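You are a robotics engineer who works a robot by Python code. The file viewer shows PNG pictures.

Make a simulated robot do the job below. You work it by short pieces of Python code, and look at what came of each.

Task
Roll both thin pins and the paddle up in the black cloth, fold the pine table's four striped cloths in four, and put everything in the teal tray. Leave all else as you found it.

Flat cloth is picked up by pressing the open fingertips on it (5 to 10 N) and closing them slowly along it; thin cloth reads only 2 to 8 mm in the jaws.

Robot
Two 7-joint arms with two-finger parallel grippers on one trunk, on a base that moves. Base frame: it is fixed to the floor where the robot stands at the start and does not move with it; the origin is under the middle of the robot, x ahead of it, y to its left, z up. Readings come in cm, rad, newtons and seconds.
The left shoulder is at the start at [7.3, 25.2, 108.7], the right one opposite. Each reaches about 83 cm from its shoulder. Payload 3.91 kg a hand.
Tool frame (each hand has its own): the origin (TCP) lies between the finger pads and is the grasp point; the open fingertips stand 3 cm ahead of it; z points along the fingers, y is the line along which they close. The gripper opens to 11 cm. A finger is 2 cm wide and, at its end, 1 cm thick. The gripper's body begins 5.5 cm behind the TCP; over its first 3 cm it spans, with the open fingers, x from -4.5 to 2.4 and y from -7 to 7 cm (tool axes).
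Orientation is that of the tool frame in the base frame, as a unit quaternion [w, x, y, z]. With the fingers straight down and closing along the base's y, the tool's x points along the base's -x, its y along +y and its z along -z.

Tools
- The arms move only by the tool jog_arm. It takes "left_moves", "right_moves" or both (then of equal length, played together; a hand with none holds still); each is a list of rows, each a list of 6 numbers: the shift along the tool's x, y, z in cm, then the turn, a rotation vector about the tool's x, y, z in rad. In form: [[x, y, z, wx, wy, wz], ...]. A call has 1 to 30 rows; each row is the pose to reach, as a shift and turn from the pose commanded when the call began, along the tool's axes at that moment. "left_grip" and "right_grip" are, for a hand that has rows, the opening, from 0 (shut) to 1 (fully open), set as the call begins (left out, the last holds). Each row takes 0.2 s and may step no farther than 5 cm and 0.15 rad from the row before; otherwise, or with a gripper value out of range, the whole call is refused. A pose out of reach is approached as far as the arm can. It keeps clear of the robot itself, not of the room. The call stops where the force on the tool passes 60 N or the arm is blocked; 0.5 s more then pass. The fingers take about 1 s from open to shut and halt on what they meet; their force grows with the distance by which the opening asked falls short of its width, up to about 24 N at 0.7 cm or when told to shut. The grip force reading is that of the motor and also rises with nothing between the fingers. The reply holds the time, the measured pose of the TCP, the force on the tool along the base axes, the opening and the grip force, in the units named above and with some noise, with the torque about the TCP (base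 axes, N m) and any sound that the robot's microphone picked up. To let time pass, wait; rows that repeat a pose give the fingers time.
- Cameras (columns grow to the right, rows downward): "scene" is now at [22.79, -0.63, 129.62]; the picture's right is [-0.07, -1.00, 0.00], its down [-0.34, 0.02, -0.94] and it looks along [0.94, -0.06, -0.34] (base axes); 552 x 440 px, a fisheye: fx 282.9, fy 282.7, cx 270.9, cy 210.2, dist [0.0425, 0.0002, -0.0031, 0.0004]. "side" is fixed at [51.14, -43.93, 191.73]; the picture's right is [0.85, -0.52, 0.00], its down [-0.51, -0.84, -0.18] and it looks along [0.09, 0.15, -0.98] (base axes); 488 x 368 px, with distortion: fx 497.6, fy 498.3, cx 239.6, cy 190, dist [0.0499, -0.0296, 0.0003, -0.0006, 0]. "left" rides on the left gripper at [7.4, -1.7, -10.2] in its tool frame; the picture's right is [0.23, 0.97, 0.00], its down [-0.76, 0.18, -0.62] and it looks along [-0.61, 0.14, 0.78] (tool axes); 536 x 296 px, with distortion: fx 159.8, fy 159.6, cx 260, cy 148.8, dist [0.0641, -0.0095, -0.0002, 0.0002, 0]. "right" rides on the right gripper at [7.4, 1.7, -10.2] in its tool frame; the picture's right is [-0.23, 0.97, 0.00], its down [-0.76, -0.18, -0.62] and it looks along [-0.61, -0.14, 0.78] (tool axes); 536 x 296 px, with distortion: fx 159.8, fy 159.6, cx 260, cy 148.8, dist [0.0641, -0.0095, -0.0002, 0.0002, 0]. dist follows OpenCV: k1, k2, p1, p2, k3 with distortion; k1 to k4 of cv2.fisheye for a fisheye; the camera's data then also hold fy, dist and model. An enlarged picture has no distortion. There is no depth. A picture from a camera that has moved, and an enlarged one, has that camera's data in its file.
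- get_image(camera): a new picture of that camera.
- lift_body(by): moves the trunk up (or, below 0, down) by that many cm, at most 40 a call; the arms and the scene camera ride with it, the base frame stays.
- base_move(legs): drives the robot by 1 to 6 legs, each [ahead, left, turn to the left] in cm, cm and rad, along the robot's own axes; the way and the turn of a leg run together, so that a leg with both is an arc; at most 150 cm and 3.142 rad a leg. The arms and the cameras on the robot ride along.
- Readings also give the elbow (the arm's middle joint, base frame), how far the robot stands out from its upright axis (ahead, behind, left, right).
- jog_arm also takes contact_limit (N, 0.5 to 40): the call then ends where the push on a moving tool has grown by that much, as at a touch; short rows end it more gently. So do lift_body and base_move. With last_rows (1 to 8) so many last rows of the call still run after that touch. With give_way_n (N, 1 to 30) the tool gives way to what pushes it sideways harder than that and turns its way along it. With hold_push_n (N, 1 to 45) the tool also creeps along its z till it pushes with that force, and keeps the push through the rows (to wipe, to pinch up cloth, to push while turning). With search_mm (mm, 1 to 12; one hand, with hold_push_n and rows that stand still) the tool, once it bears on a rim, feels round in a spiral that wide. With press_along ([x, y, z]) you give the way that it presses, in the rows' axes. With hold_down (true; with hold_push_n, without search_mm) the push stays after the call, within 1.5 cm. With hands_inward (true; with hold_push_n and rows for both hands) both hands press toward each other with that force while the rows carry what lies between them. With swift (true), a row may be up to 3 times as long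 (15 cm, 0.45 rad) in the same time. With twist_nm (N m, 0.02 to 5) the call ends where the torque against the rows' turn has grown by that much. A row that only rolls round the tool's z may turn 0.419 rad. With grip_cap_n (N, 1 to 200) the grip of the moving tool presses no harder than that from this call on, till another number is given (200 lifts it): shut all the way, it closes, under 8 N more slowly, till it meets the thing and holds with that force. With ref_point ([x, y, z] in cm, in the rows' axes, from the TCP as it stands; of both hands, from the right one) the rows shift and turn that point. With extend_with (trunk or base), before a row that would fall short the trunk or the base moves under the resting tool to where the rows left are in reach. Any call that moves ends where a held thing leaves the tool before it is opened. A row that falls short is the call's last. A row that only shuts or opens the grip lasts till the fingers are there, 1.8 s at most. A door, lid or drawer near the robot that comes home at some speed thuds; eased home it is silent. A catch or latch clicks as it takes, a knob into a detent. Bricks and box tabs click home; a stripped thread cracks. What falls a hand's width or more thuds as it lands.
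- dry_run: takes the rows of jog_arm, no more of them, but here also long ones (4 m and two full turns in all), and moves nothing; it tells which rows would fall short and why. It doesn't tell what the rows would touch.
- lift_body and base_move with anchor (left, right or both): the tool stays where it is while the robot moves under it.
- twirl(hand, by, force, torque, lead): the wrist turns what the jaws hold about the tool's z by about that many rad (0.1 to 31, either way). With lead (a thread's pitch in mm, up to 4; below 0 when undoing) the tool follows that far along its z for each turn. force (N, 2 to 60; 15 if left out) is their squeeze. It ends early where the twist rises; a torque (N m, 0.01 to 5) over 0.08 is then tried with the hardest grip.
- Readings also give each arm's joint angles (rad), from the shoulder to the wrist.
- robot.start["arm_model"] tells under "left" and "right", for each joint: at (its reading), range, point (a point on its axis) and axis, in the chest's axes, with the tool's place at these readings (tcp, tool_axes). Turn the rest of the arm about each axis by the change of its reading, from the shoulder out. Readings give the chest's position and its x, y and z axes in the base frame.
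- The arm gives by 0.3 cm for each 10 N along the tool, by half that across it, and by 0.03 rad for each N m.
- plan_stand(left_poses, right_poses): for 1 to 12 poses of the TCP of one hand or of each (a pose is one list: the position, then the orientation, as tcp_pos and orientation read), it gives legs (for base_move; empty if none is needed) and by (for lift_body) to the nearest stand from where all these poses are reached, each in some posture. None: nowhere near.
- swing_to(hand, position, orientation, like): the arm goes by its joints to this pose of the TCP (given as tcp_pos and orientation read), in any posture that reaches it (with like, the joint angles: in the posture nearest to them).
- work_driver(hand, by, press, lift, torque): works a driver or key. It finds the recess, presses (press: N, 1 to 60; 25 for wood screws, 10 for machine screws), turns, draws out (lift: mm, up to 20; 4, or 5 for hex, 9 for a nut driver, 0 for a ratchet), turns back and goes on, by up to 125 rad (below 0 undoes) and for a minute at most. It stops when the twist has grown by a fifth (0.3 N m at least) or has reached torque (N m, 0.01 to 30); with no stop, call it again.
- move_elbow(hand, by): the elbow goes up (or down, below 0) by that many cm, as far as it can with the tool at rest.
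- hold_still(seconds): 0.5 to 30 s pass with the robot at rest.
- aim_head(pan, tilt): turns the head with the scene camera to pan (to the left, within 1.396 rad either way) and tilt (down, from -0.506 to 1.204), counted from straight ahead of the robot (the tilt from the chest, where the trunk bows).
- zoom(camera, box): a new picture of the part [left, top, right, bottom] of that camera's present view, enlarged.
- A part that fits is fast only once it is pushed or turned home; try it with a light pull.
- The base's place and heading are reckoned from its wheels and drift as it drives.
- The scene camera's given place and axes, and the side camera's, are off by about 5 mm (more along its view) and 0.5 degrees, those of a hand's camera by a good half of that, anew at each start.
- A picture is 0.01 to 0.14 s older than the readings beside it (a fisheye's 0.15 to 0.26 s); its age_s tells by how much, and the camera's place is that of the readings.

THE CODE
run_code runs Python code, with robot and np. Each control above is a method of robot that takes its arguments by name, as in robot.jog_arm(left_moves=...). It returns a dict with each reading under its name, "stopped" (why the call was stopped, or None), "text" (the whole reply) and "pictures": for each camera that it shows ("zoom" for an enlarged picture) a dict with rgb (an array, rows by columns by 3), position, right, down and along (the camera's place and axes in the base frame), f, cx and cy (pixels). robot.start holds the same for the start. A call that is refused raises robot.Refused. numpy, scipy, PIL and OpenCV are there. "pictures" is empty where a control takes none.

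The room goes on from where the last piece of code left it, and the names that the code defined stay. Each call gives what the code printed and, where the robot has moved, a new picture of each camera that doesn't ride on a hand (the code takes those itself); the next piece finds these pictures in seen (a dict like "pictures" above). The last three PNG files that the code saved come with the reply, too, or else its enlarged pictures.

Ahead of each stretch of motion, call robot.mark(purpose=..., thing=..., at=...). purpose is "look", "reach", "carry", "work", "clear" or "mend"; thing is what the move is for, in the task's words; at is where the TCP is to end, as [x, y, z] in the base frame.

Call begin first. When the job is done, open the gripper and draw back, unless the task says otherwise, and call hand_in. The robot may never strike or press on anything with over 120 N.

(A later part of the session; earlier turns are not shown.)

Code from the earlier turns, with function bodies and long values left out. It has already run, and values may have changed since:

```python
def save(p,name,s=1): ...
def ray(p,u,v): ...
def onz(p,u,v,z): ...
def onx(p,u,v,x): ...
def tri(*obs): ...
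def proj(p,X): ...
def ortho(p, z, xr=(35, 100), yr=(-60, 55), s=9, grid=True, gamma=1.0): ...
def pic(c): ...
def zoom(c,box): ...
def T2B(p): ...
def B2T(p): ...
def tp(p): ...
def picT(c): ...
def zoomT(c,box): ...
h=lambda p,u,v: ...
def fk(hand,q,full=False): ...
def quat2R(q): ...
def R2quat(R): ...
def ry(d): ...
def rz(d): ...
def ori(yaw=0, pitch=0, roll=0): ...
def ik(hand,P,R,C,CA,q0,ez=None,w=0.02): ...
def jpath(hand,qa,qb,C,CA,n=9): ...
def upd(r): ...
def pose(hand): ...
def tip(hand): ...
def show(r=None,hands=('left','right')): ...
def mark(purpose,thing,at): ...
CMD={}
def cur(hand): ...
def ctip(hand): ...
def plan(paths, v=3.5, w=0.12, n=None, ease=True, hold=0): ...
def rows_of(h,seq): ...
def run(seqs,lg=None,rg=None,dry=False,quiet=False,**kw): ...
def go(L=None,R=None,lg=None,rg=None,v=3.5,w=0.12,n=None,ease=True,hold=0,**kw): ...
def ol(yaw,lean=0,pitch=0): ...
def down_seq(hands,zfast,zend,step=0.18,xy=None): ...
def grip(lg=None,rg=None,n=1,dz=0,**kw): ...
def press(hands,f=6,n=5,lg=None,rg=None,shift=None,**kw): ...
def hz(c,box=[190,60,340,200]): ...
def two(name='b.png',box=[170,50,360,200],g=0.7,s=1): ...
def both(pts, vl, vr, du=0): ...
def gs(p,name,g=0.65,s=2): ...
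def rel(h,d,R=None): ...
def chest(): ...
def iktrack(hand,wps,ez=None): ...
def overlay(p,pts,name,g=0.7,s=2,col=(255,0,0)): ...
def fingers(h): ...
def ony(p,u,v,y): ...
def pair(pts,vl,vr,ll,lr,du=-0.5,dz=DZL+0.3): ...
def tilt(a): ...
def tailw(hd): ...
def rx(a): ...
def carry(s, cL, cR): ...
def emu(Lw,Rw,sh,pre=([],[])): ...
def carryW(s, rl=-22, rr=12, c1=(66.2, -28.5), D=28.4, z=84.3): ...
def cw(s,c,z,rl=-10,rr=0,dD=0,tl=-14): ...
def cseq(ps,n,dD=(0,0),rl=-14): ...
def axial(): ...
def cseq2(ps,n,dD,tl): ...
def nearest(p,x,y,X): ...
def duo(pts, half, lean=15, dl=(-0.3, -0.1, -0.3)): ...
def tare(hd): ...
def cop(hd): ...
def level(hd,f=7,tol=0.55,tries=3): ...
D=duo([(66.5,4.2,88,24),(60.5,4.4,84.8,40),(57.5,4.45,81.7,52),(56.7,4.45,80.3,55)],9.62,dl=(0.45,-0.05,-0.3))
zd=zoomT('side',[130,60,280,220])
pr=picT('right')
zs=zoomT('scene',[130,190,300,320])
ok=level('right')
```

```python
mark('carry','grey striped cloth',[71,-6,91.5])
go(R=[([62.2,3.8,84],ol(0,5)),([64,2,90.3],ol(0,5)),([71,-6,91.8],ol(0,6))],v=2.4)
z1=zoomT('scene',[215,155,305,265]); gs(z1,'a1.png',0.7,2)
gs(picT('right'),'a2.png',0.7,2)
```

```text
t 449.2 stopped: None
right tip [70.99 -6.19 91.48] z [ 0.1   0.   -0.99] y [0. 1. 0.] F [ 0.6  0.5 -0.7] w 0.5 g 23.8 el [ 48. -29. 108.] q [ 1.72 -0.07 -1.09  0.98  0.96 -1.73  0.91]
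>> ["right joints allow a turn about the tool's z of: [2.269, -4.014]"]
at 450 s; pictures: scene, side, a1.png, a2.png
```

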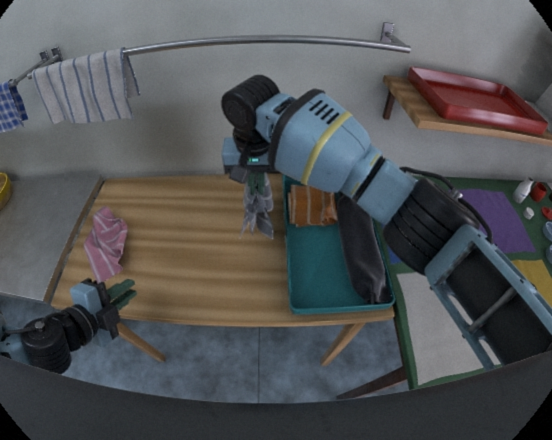

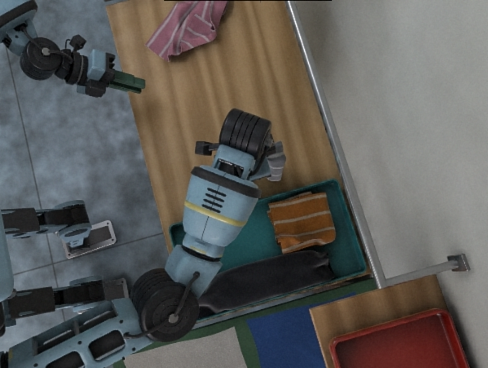

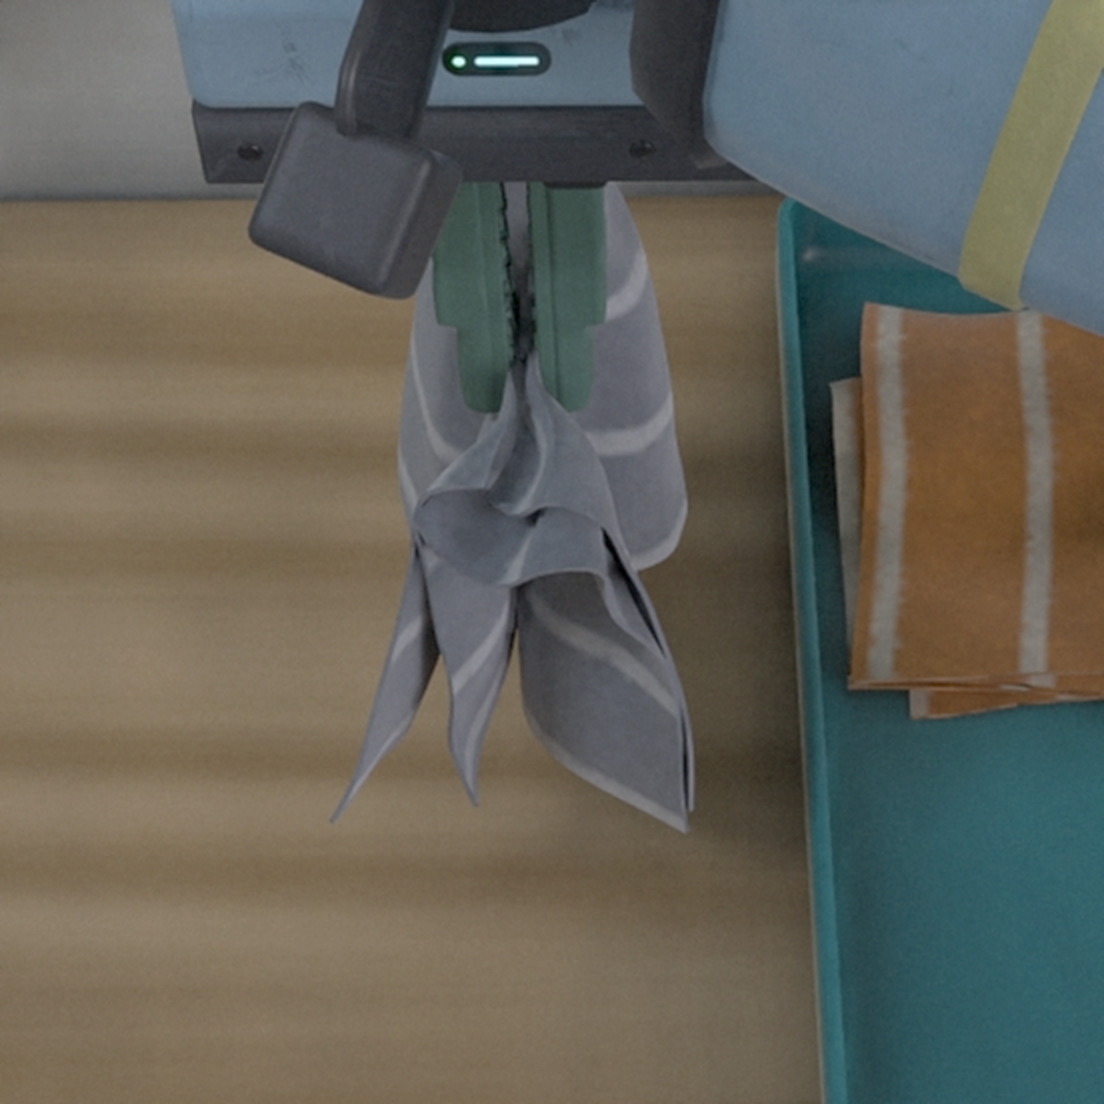

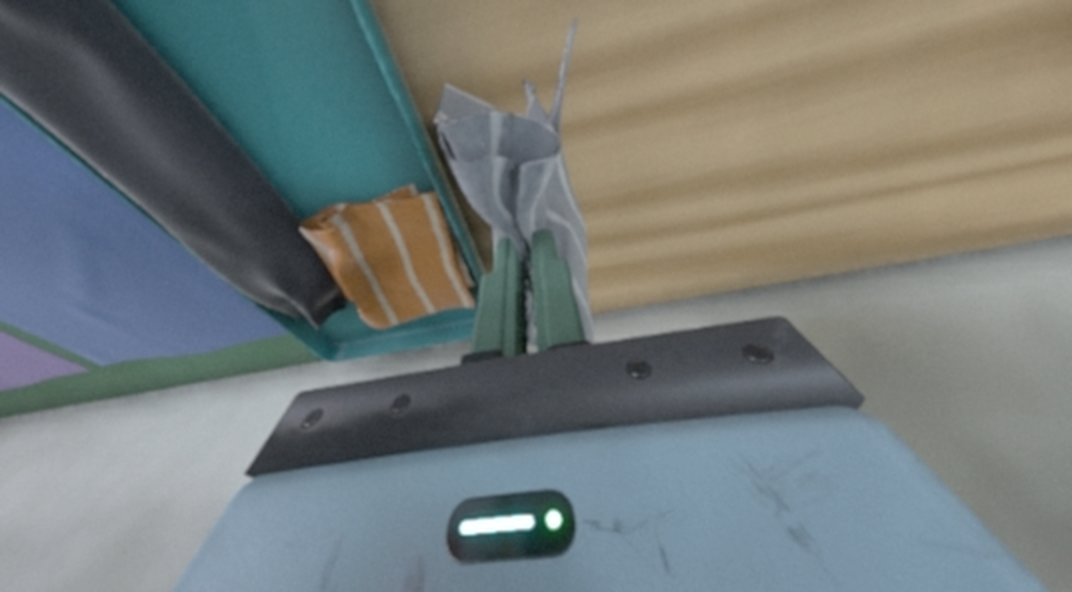

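```python
W=[([63.5,-11,90.3],ol(0,8)),([60.8,-15.0,87.0],rx(4)@ol(0,8)),([60.5,-18.5,83.6],rx(14)@ol(0,8)),([60.5,-22.6,80.3],rx(28)@ol(0,8))]
go(R=W,v=1.8,dry=True)
```

```text
every row is in reach
at 451 s; pictures: scene, side
```

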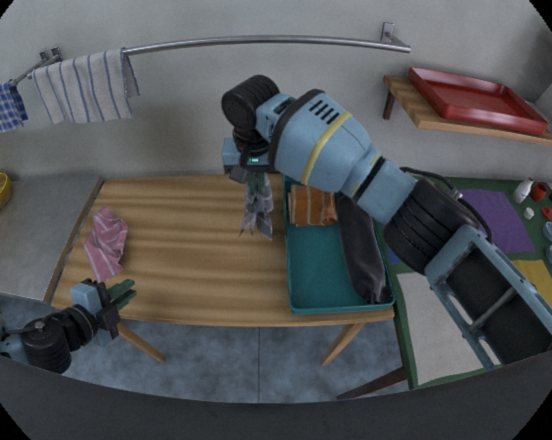

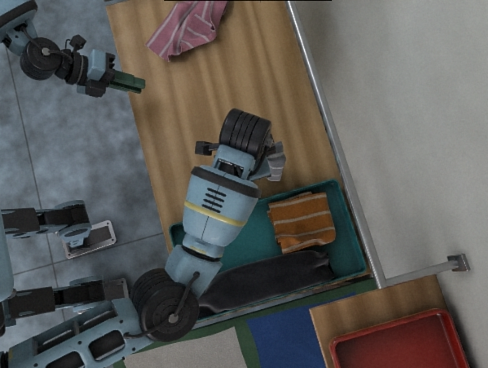

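```python
W=[([62.5,-8.5,90.0],ol(0,8)),([60.6,-14.5,87.2],rx(4)@ol(0,8)),([60.5,-18.5,83.6],rx(14)@ol(0,8)),([60.5,-22.6,80.3],rx(28)@ol(0,8))]
mark('carry','grey striped cloth',W[-1][0])
go(R=W,v=1.9)
gs(picT('right'),'a1.png',0.7,2)
z1=zoomT('scene',[275,205,375,305]); gs(z1,'a2.png',0.7,2)
z2=zoomT('side',[170,190,290,300]); gs(z2,'a3.png',0.7,1.6)
```

```text
t 454.6 stopped: None
right tip [ 60.42 -22.75  80.02] z [ 0.15  0.46 -0.87] y [0.   0.88 0.47] F [ 1.   0.6 -0.3] w 0.48 g 24.0 el [ 35. -54.  97.] q [ 1.13  0.72 -0.92  1.82  1.18 -1.24  0.86]
>> ["right joints allow a turn about the tool's z of: [2.967, -3.84]"]
at 456 s; pictures: scene, side, a1.png, a2.png, a3.png
```

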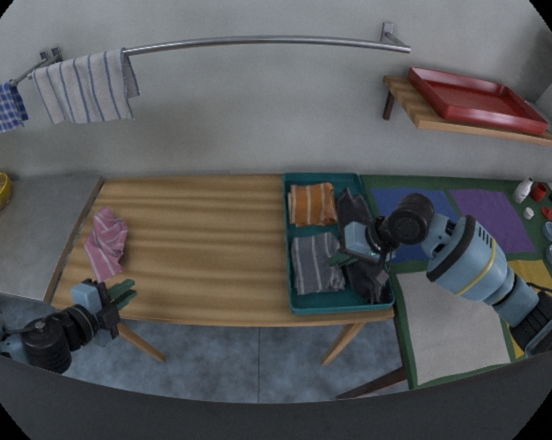

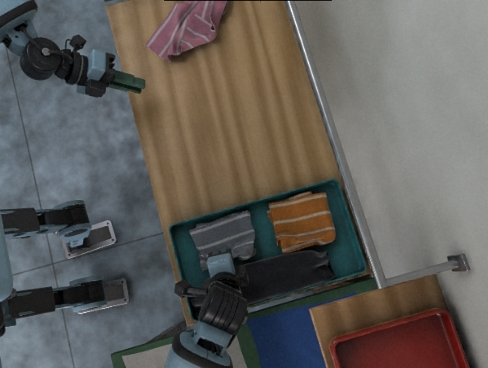

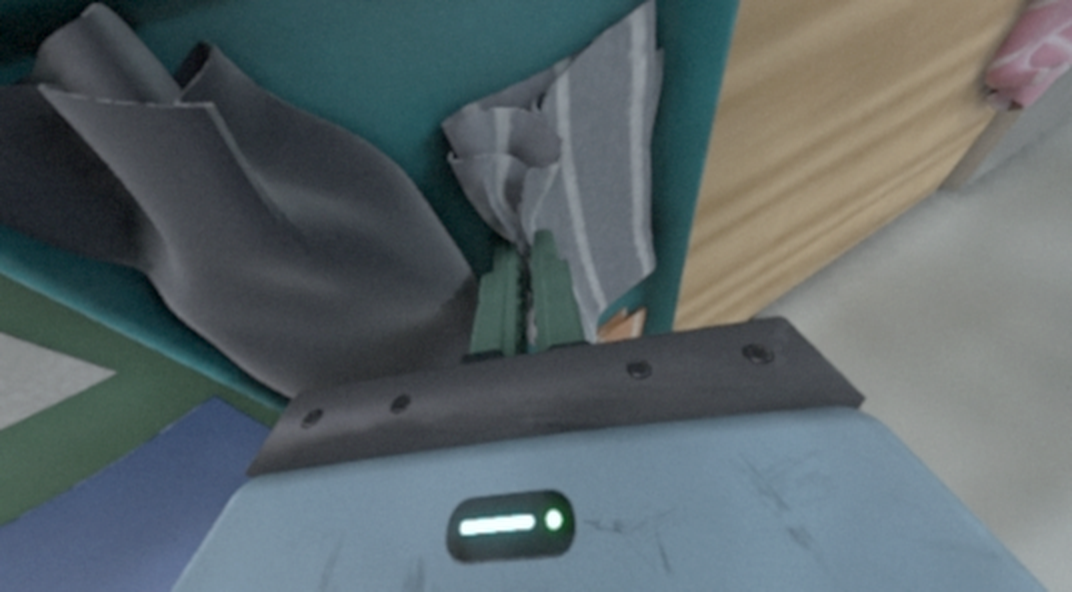

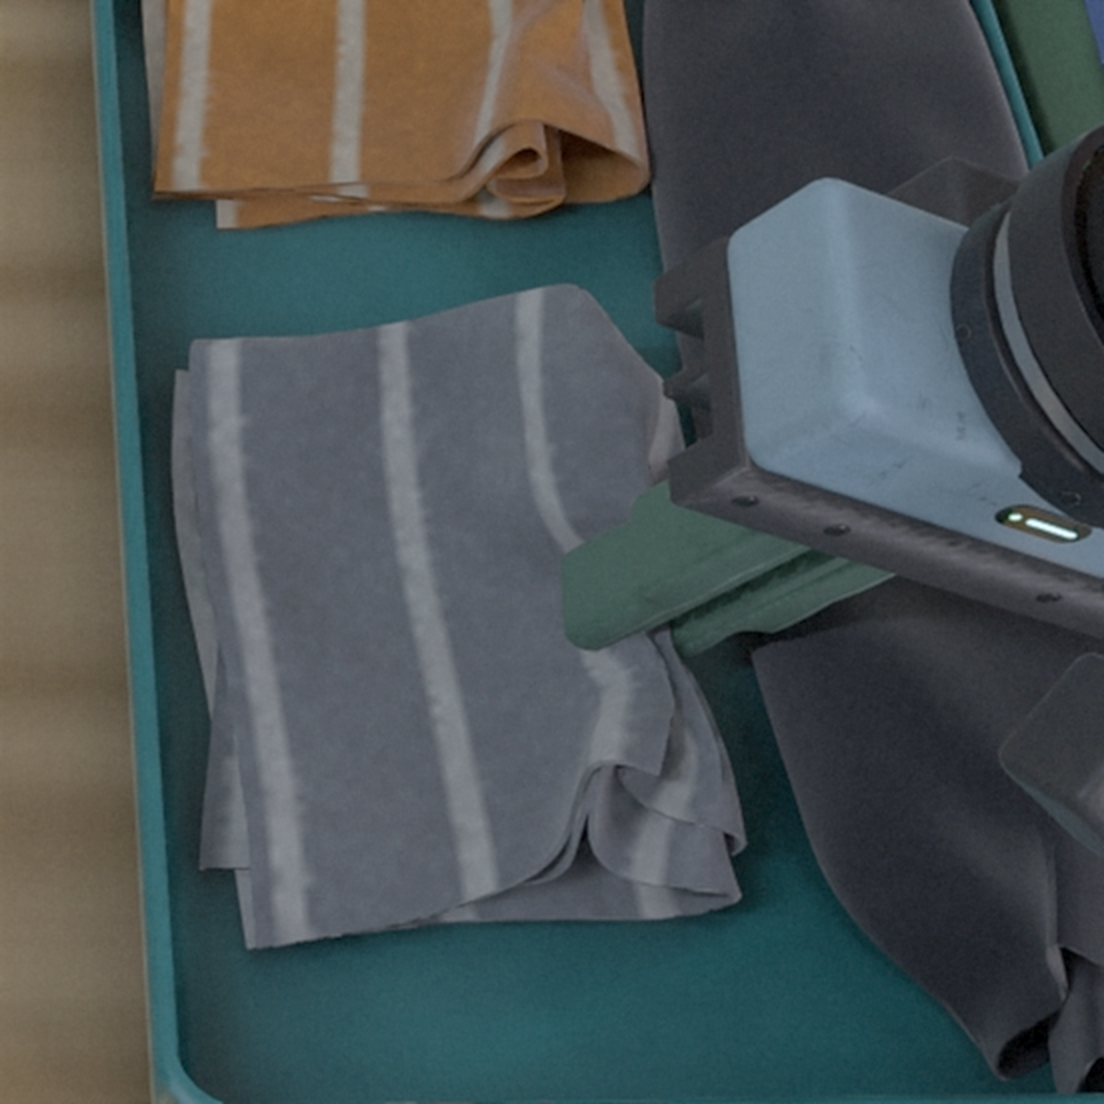

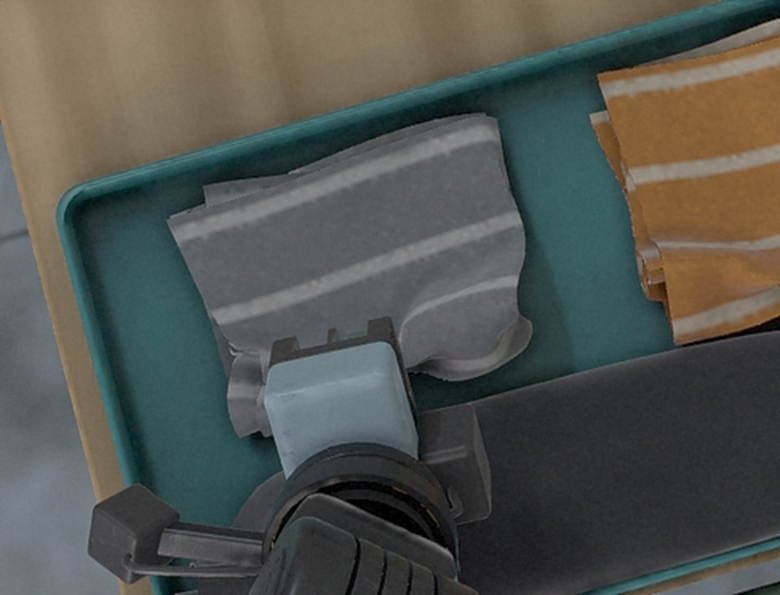

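```python
mark('clear','grey striped cloth',[59.5,-24.5,88])
grip(rg=2.4,dz=0.35)
go(R=[([60.4,-24.0,82.6],rx(18)@ol(0,8)),([60,-25,88],rx(8)@ol(0,12))],v=1.6)
gs(picT('right'),'a1.png',0.7,2)
z1=zoomT('scene',[283,220,363,300]); gs(z1,'a2.png',0.7,2)
z2=zoomT('side',[170,190,290,300]); gs(z2,'a3.png',0.7,1.6)
```

```text
t 456.5 stopped: None
right tip [ 60.39 -22.72  80.29] z [ 0.14  0.46 -0.88] y [0.01 0.88 0.47] F [ 1.2  0.5 -0.6] w 2.38 g 0.0 el [ 35. -54.  97.] q [ 1.13  0.72 -0.91  1.82  1.19 -1.25  0.87]
>> ["right joints allow a turn about the tool's z of: [2.967, -3.84]"]
t 458.4 stopped: None
right tip [ 59.88 -25.07  87.64] z [ 0.22  0.13 -0.97] y [0.01 0.99 0.14] F [ 0.6  0.4 -0.8] w 2.38 g 0.1 el [ 39. -53. 101.] q [ 1.35  0.69 -0.99  1.99  1.03 -1.66  1.1 ]
>> ["right joints allow a turn about the tool's z of: [2.094, -4.189]"]
at 458 s; pictures: scene, side, a1.png, a2.png, a3.png
```

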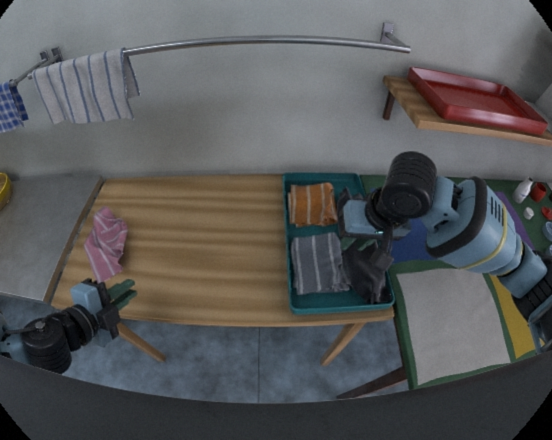

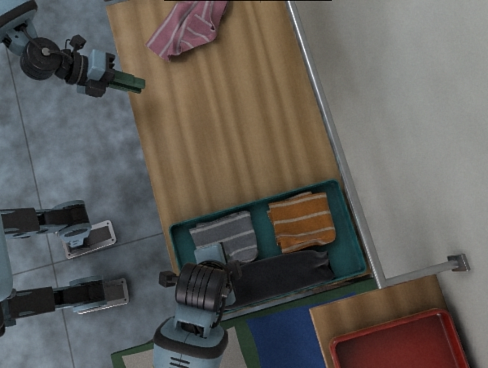

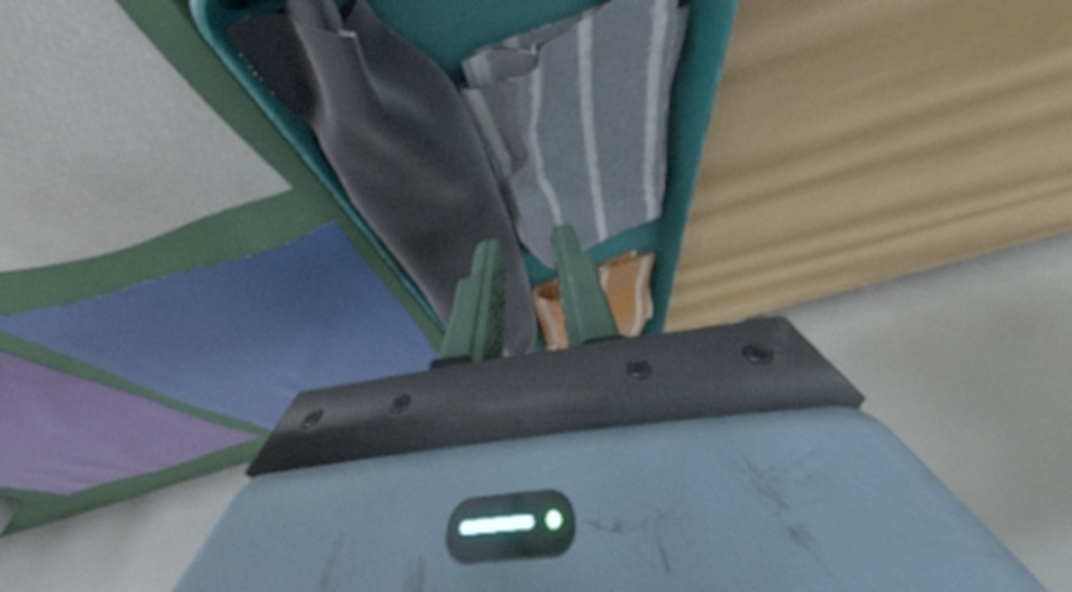

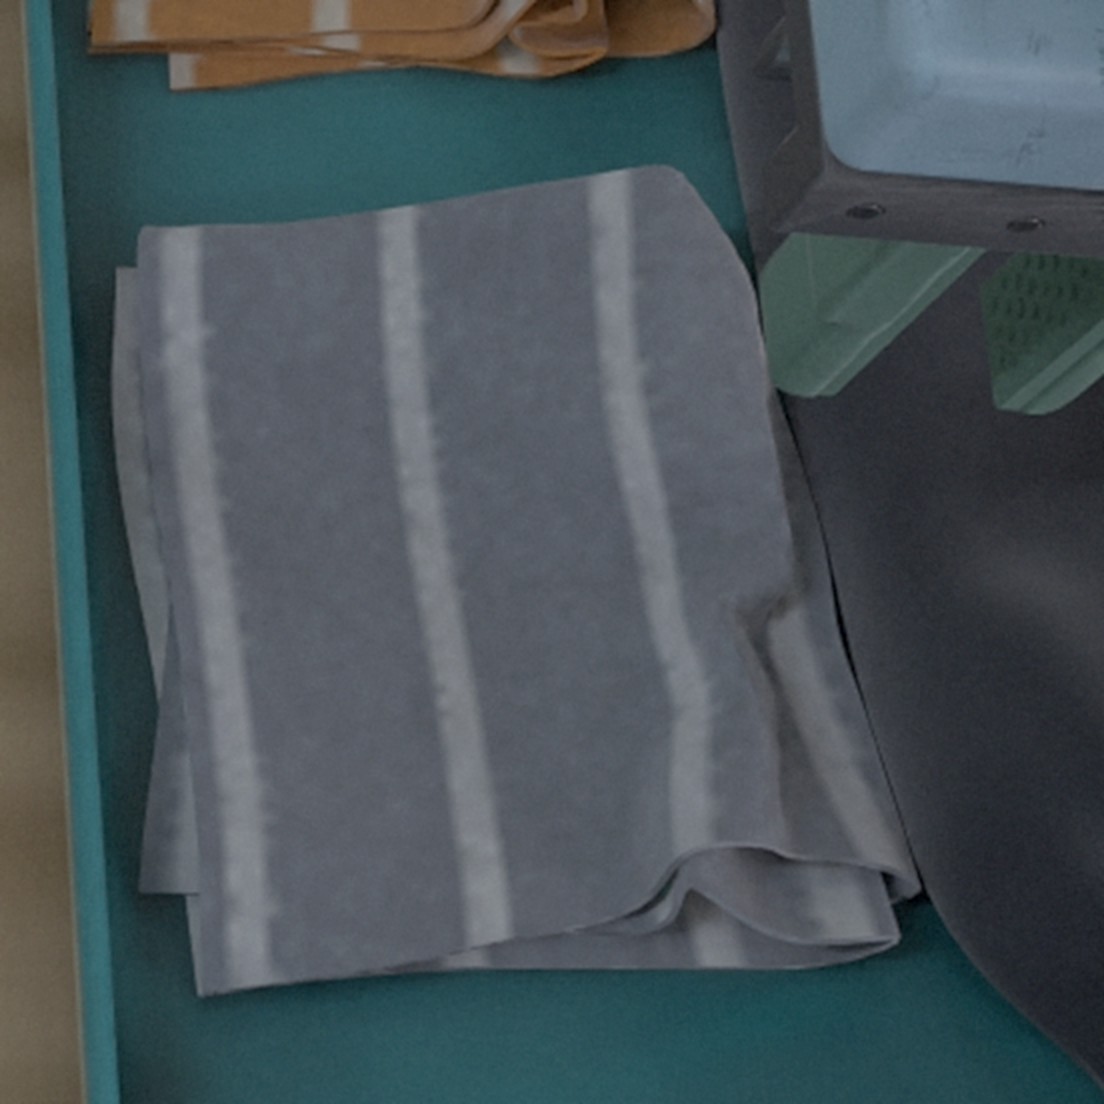

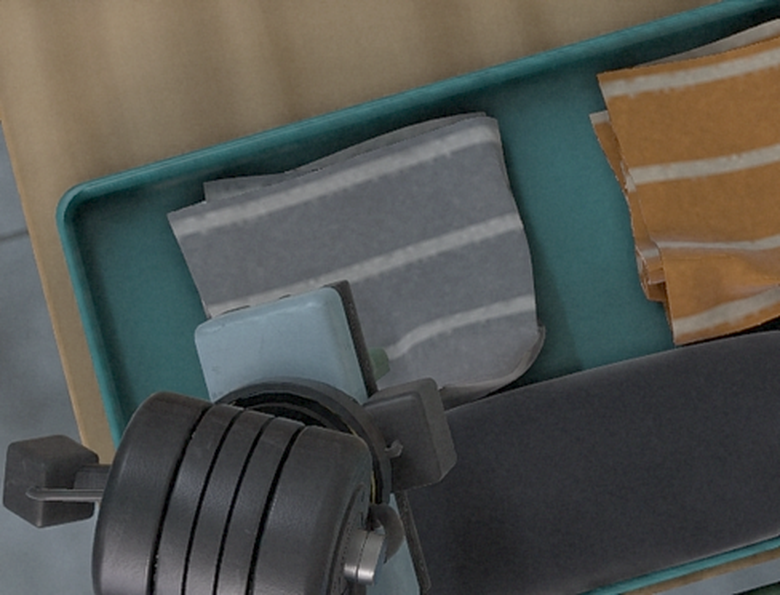

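```python
mark('reach','white striped cloth',[59.9,1.4,87.6])
r=upd(robot.base_move(legs=[[0,26.5,0]],anchor='left'));CMD.clear()
print(r['text'][-900:]); show()
```

```text
time: 464.3
left_tcp_pos: [52.95, 6.88, 85.54]
left_orientation: [0.434, 0.737, 0.485, 0.183]
left_wrist_force: [-0.3, -1.0, 0.8]
left_moment: [0.17, 0.07, 0.11]
left_width: 1.28
left_grip_force: 0.0
left_joint angles: [1.169, 0.48, -1.58, 2.288, -0.215, -1.541, -0.042]
left_elbow: [50.98, 44.19, 93.1]
right_tcp_pos: [57.54, -14.2, 90.57]
right_orientation: [0.115, 0.147, 0.981, 0.053]
right_wrist_force: [0.8, 0.5, -0.7]
right_moment: [-0.06, 0.05, 0.0]
right_width: 2.38
right_grip_force: 0.0
right_joint angles: [1.356, 0.686, -0.988, 1.995, 1.037, -1.658, 1.1]
right_elbow: [30.91, -35.5, 100.79]
trunk travel left (down, up): [-42.1, 9.4]
robot x, y, heading: [15.3, 15.16, -0.275]
stands out: [52.0, 28.0, 44.0, 52.0]
chest position: [19.0, 13.84, 116.73]
chest axes: [[0.8759, -0.2439, -0.4163], [0.2682, 0.9634, -0.0002], [0.4011, -0.1114, 0.9092]]
head pan, tilt: [-0.002, 0.852]
left tip [51.52 20.09 83.87] z [ 0.79 -0.26 -0.56] y [0.58 0.   0.82] F [-0.  -1.   0.8] w 1.28 g 0.0 el [37. 56. 93.] q [ 1.17  0.48 -1.58  2.29 -0.21 -1.54 -0.04]
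right tip [59.88  2.19 87.67] z [ 0.21  0.13 -0.97] y [0.01 0.99 0.14] F [ 0.6  0.7 -0.7] w 2.38 g 0.0 el [ 39. -26. 101.] q [ 1.36  0.69 -0.99  2.    1.04 -1.66  1.1 ]
at 464 s; pictures: scene, side
```

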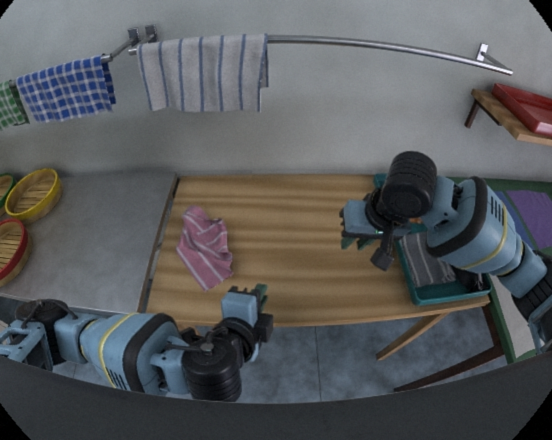

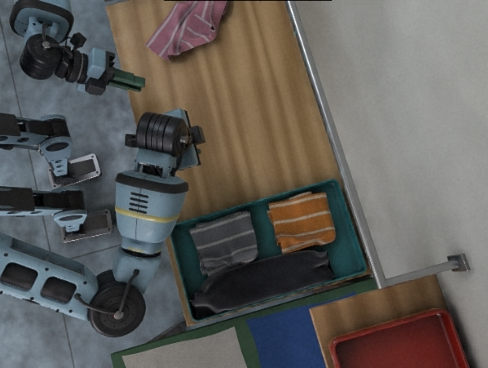

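```python
zs=zoomT('scene',[125,15,285,135]); gs(zs,'a1.png',0.7,2)
zp=zoomT('scene',[160,195,260,300]); gs(zp,'a2.png',0.7,2)
pc=picT('scene');pd=picT('side')
save(np.hstack([ortho(pc,78.2,(44,92),(-36,48),8,gamma=0.7),ortho(pd,78.2,(44,92),(-36,48),8,gamma=0.7)]),'a3.png')
```

```text
at 464 s; pictures: a1.png, a2.png, a3.png
```

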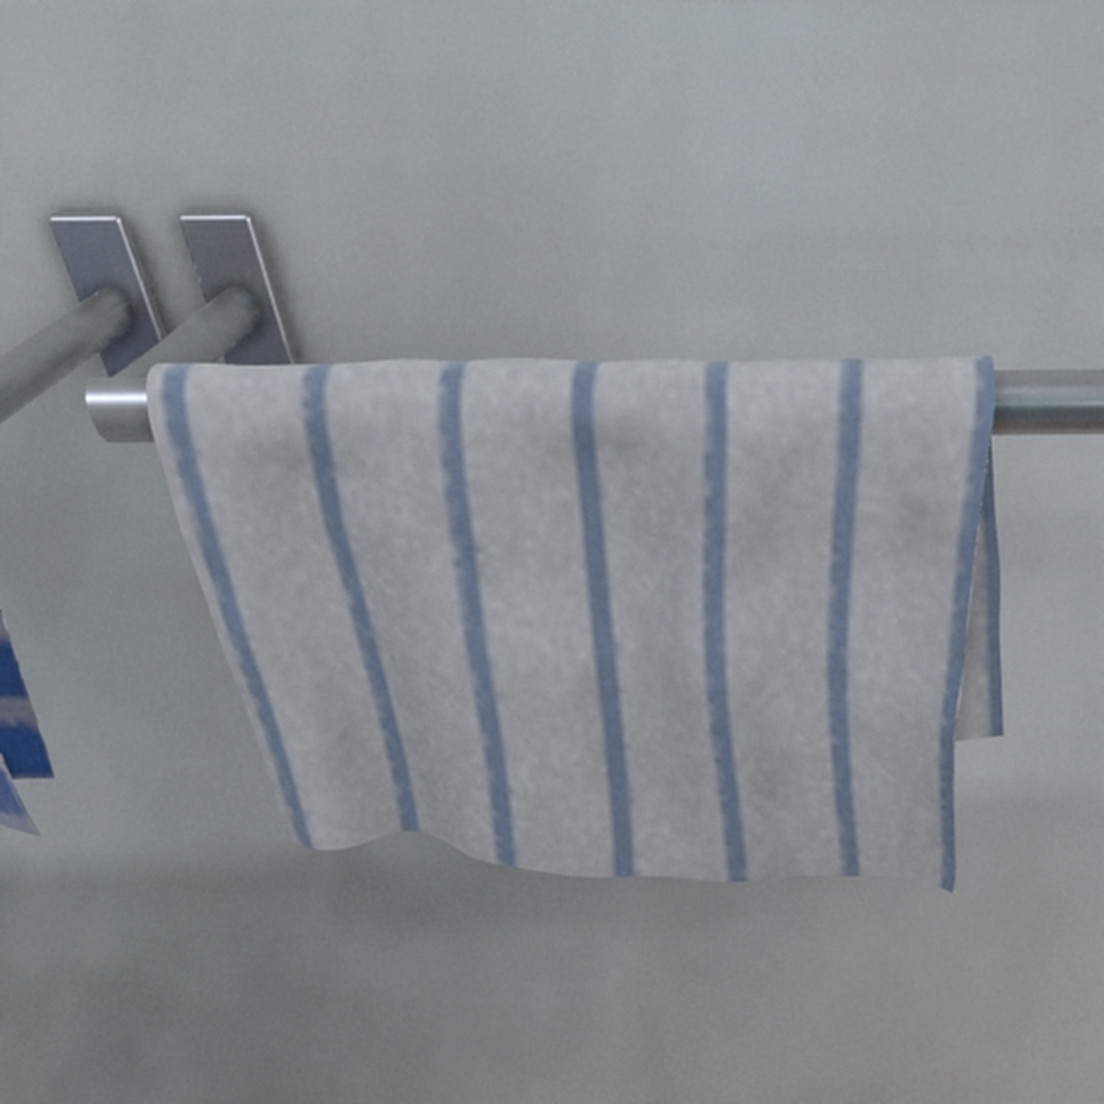

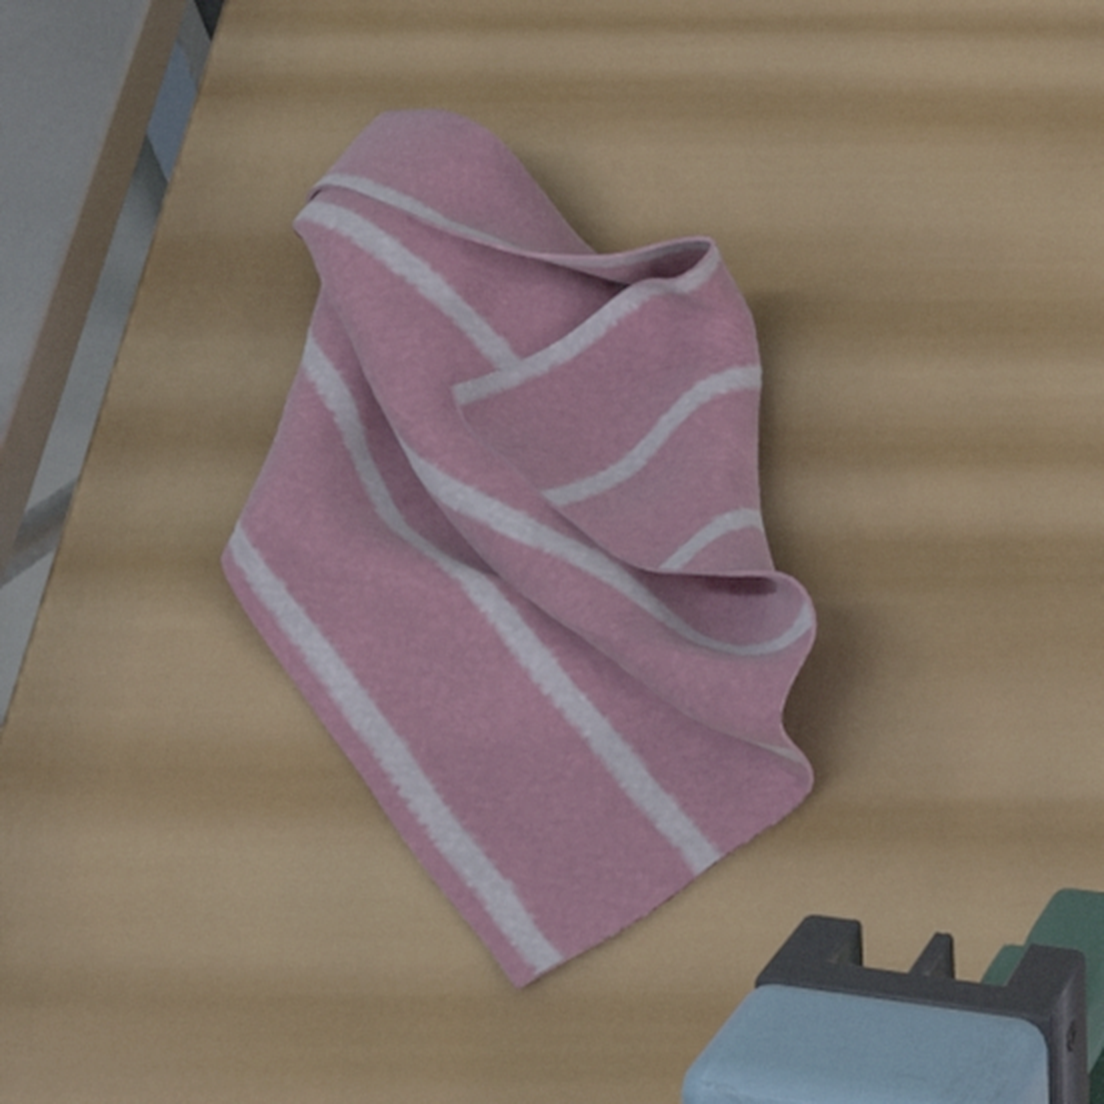

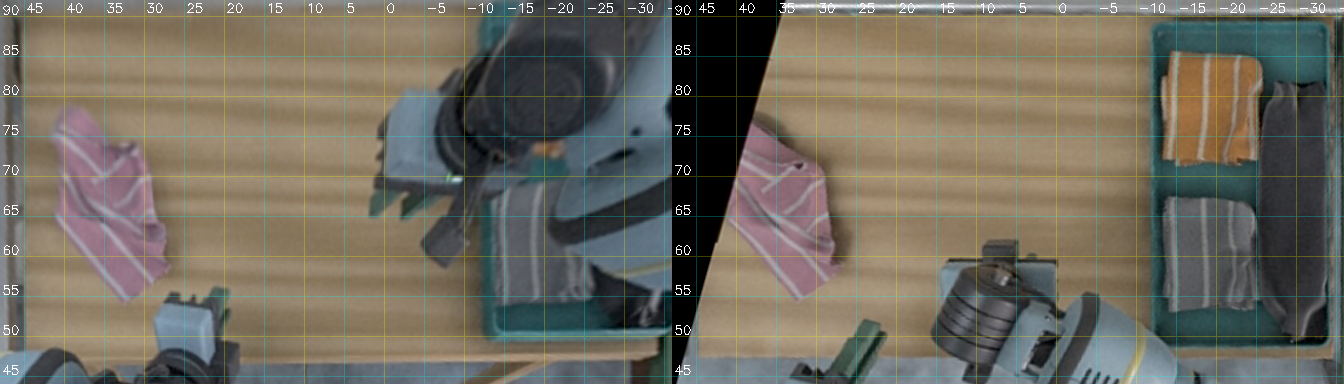

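```python
for n,(x,y) in dict(R=(955,892),s6=(850,876),s5=(737,881),s4=(623,876),s3=(505,864),s2=(408,831),bulge=(325,850),L=(298,843),Rback=(1003,735)).items(): print(n,onx(*h(zs,x,y),79.4 if n!='Rback' else 81.4))
RW=[([61,10,91],ol(45,13,33)),([64.5,17.5,95.5],ol(90,15,68)),([71,21,101.5],ol(90,15,105)),([75.8,21.3,106.0],ol(90,15,130))]
LW=[([57,28,89],ol(-90,15,58)),([64,36,95.5],ol(-90,15,70)),([70.7,38.8,102],ol(-90,15,105)),([75.5,39.0,106.4],ol(-90,15,130))]
go(L=LW,R=RW,v=4,w=0.135,dry=True)
```

```text
R [ 79.4   20.55 104.84]
s6 [ 79.4   24.23 105.45]
s5 [ 79.4   28.24 105.26]
s4 [ 79.4   32.23 105.45]
s3 [ 79.4   36.27 105.9 ]
s2 [ 79.4   39.31 107.1 ]
bulge [ 79.4   42.4  106.41]
L [ 79.4   43.25 106.67]
Rback [ 81.4   18.83 109.5 ]
every row is in reach
at 464 s; pictures: scene, side
```

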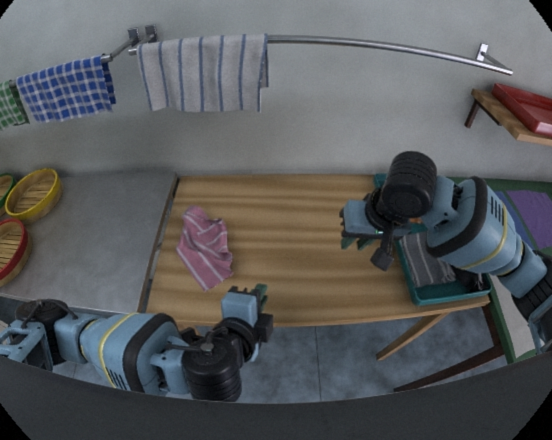

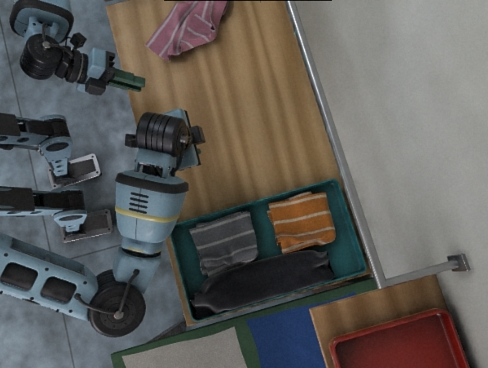

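```python
RW=[([61,10,91],ol(45,13,33)),([64.5,18.5,95],ol(90,15,68)),([70.8,22.4,100.8],ol(90,15,105)),([75.5,22.8,105.4],ol(90,15,130))]
LW=[([57,29,89],ol(-90,15,58)),([64,37.5,95.5],ol(-90,15,70)),([70.7,40.4,101.8],ol(-90,15,105)),([75.5,40.7,106.1],ol(-90,15,130))]
mark('reach','white striped cloth',RW[-1][0])
go(L=LW,R=RW,v=4,w=0.135,lg=4,rg=4)
zl=zoomT('left',[170,20,360,200]);zr=zoomT('right',[170,20,360,200])
gs(zl,'a1.png',0.7,2);gs(zr,'a2.png',0.7,2)
zs=zoomT('scene',[125,30,285,150]); gs(zs,'a3.png',0.7,2)
```

```text
t 469.7 stopped: None
left tip [ 75.48  40.64 106.07] z [ 0.74 -0.26  0.62] y [-0.64 -0.    0.77] F [-0.3 -1.8  0.5] w 3.98 g 0.0 el [36. 65. 99.] q [ 1.25  0.79 -1.21  1.6  -1.67 -0.94  0.82]
right tip [ 75.51  22.77 105.43] z [0.74 0.26 0.63] y [ 0.65  0.   -0.76] F [ 1.   1.  -0.2] w 3.98 g 0.0 el [ 48.  -8. 105.] q [ 1.72  0.13 -1.93  1.29 -1.07 -1.41  0.54]
>> ["left joints allow a turn about the tool's z of: [3.84, -2.094]", "right joints allow a turn about the tool's z of: [2.443, -3.84]"]
at 470 s; pictures: scene, side, a1.png, a2.png, a3.png
```

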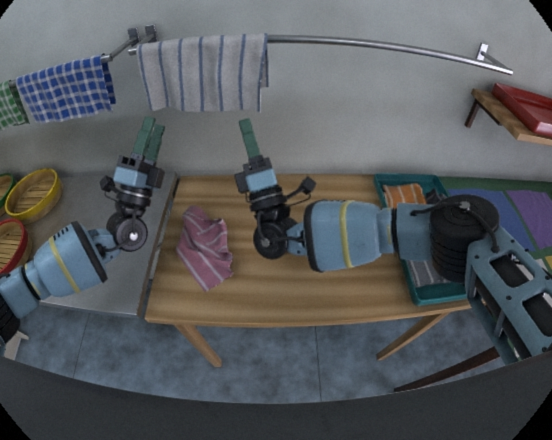

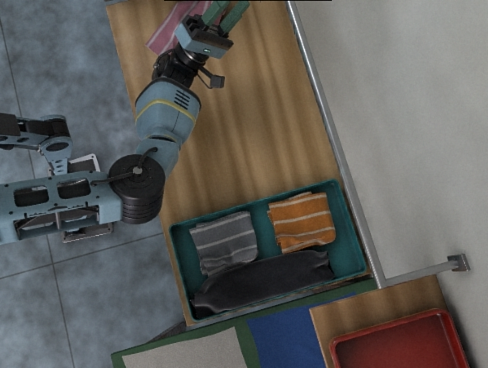

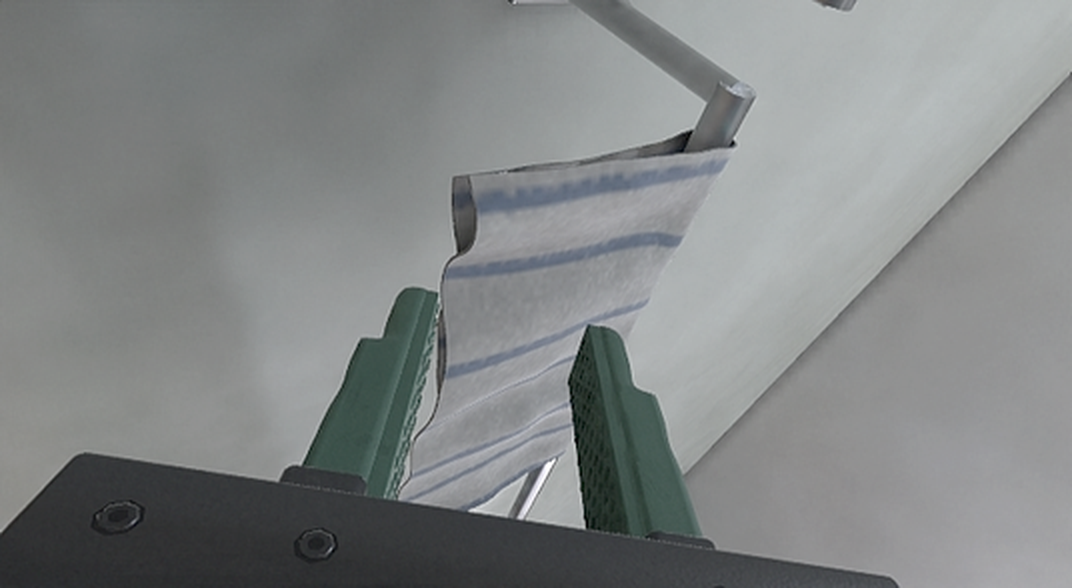

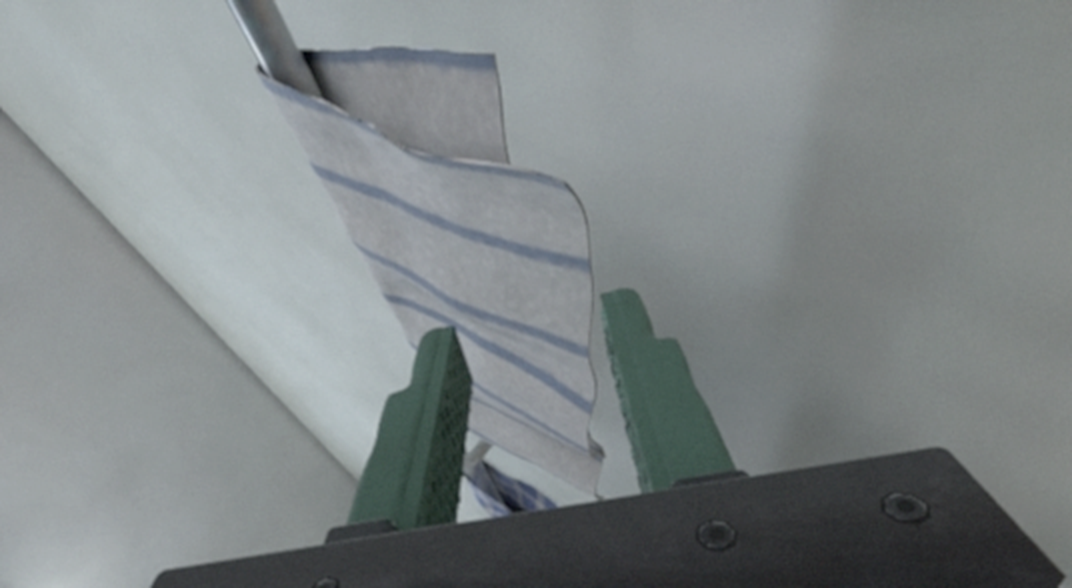

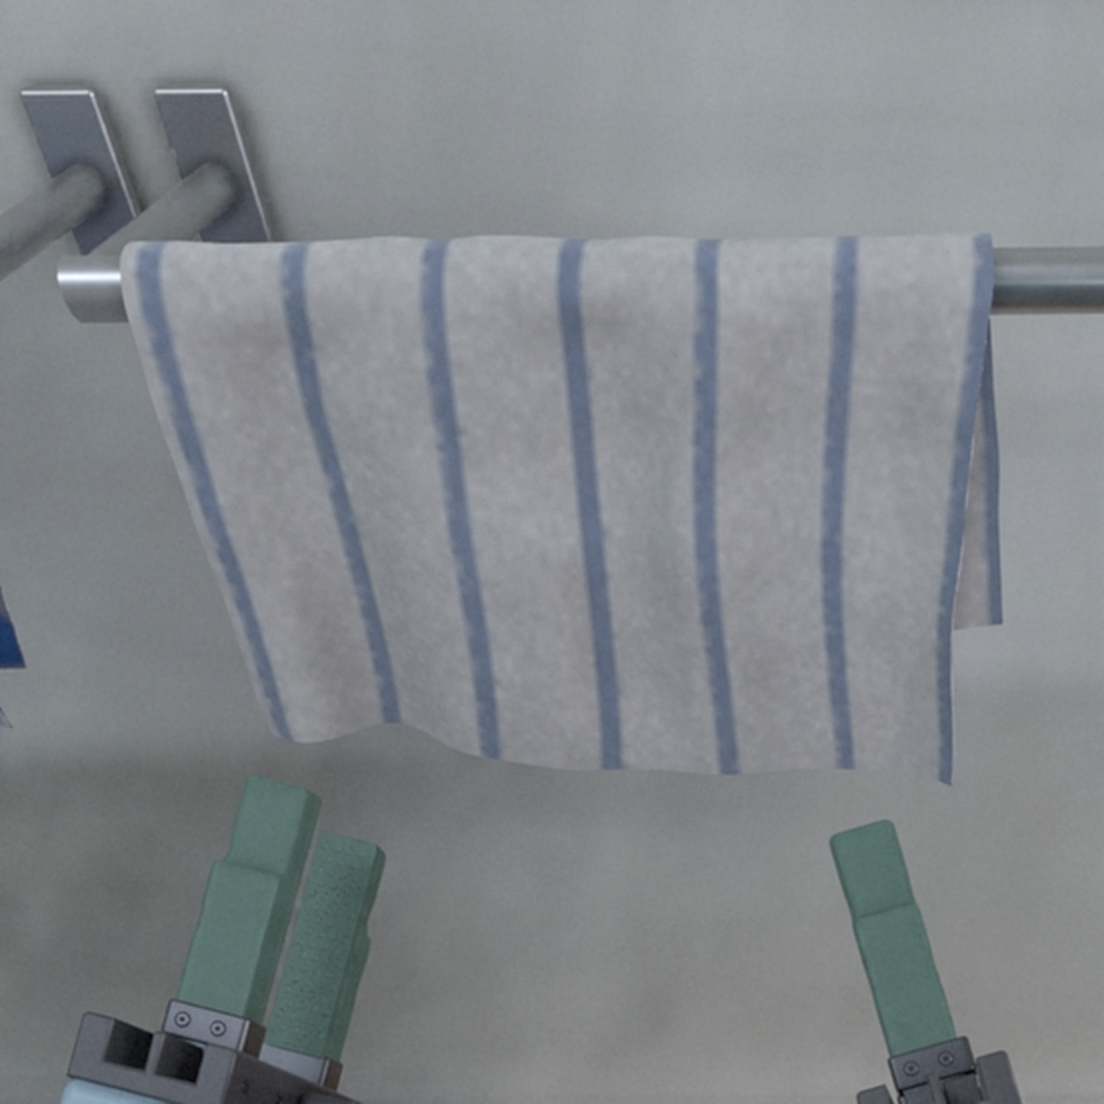

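```python
print('L',tri(h(zs,277,735),h(zl,469,177)))
print('L s1',tri(h(zs,290,741),h(zl,476,203)))
print('L s2',tri(h(zs,392,722),h(zl,446,273)))
print('L s3',tri(h(zs,490,758),h(zl,448,373)))
print('R',tri(h(zs,951,786),h(zr,565,182)))
print('R s6',tri(h(zs,845,769),h(zr,590,266)))
print('Rback',tri(h(zs,1002,623),h(zr,496,54)))
for z in (106.5,107,107.5,108,108.5): print('Lback',onz(*h(zl,454,177),z), 'back@v~41',onz(*h(zl,458,250),z))
```

```text
L (array([ 79.28,  43.05, 106.62]), [0.16, 0.16])
L s1 (array([ 78.84,  42.49, 106.65]), [0.13, 0.13])
L s2 (array([ 79.81,  39.25, 106.73]), [0.22, 0.22])
L s3 (array([ 78.3 ,  35.79, 106.28]), [0.16, 0.16])
R (array([ 78.57,  20.34, 105.41]), [0.24, 0.24])
R s6 (array([ 79.42,  23.96, 105.65]), [0.3, 0.3])
Rback (array([ 81.46,  18.65, 109.56]), [0.17, 0.17])
Lback [ 79.94  42.53 106.5 ] back@v~41 [ 79.25  40.49 106.5 ]
Lback [ 80.62  42.04 107.  ] back@v~41 [ 79.89  39.87 107.  ]
Lback [ 81.3   41.54 107.5 ] back@v~41 [ 80.52  39.26 107.5 ]
Lback [ 81.98  41.04 108.  ] back@v~41 [ 81.16  38.64 108.  ]
Lback [ 82.66  40.55 108.5 ] back@v~41 [ 81.8   38.03 108.5 ]
at 470 s; pictures: none, as the robot has not moved
```

```python
RW=[([78.8,22.8,106.1],ol(90,15,130)),([79.45,22.8,107.35],ol(90,15,130))]
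LW=[([78.35,41.2,106.9],ol(-90,15,130)),([79.1,41.1,108.35],ol(-90,15,130))]
mark('reach','white striped cloth',RW[-1][0])
go(L=LW,R=RW,v=1.3,lg=3.3,rg=4)
two('a1.png',s=1.5)
grip(lg=0,rg=0,n=1)
two('a2.png',s=1.5)
zs=zoomT('scene',[125,30,285,150]); gs(zs,'a3.png',0.7,2)
```

```text
t 471.3 stopped: None
left tip [ 79.11  41.06 108.37] z [ 0.74 -0.26  0.62] y [-0.64 -0.    0.77] F [-0.1 -1.6  0.7] w 3.28 g 0.0 el [ 38.  64. 100.] q [ 1.33  0.74 -1.2   1.49 -1.68 -0.87  0.89]
right tip [ 79.44  22.74 107.37] z [0.74 0.26 0.62] y [ 0.64  0.   -0.76] F [ 1.   1.1 -0.2] w 3.98 g 0.0 el [ 49.  -7. 107.] q [ 1.76  0.09 -1.92  1.15 -1.05 -1.33  0.63]
>> ["left joints allow a turn about the tool's z of: [4.538, -2.094]", "right joints allow a turn about the tool's z of: [2.443, -3.84]"]
t 472.0 stopped: None
left tip [ 79.11  41.06 108.36] z [ 0.74 -0.26  0.62] y [-0.64 -0.    0.77] F [-0.2 -1.7  0.8] w 0.19 g 24.2 el [ 38.  64. 100.] q [ 1.33  0.74 -1.2   1.49 -1.68 -0.87  0.89]
right tip [ 79.44  22.75 107.37] z [0.74 0.26 0.62] y [ 0.64  0.   -0.77] F [ 1.1  1.  -0.1] w 0.18 g 23.8 el [ 49.  -7. 107.] q [ 1.75  0.09 -1.92  1.15 -1.05 -1.33  0.63]
>> ["left joints allow a turn about the tool's z of: [4.538, -2.094]", "right joints allow a turn about the tool's z of: [2.443, -3.84]"]
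at 473 s; pictures: scene, side, a1.png, a2.png, a3.png
```

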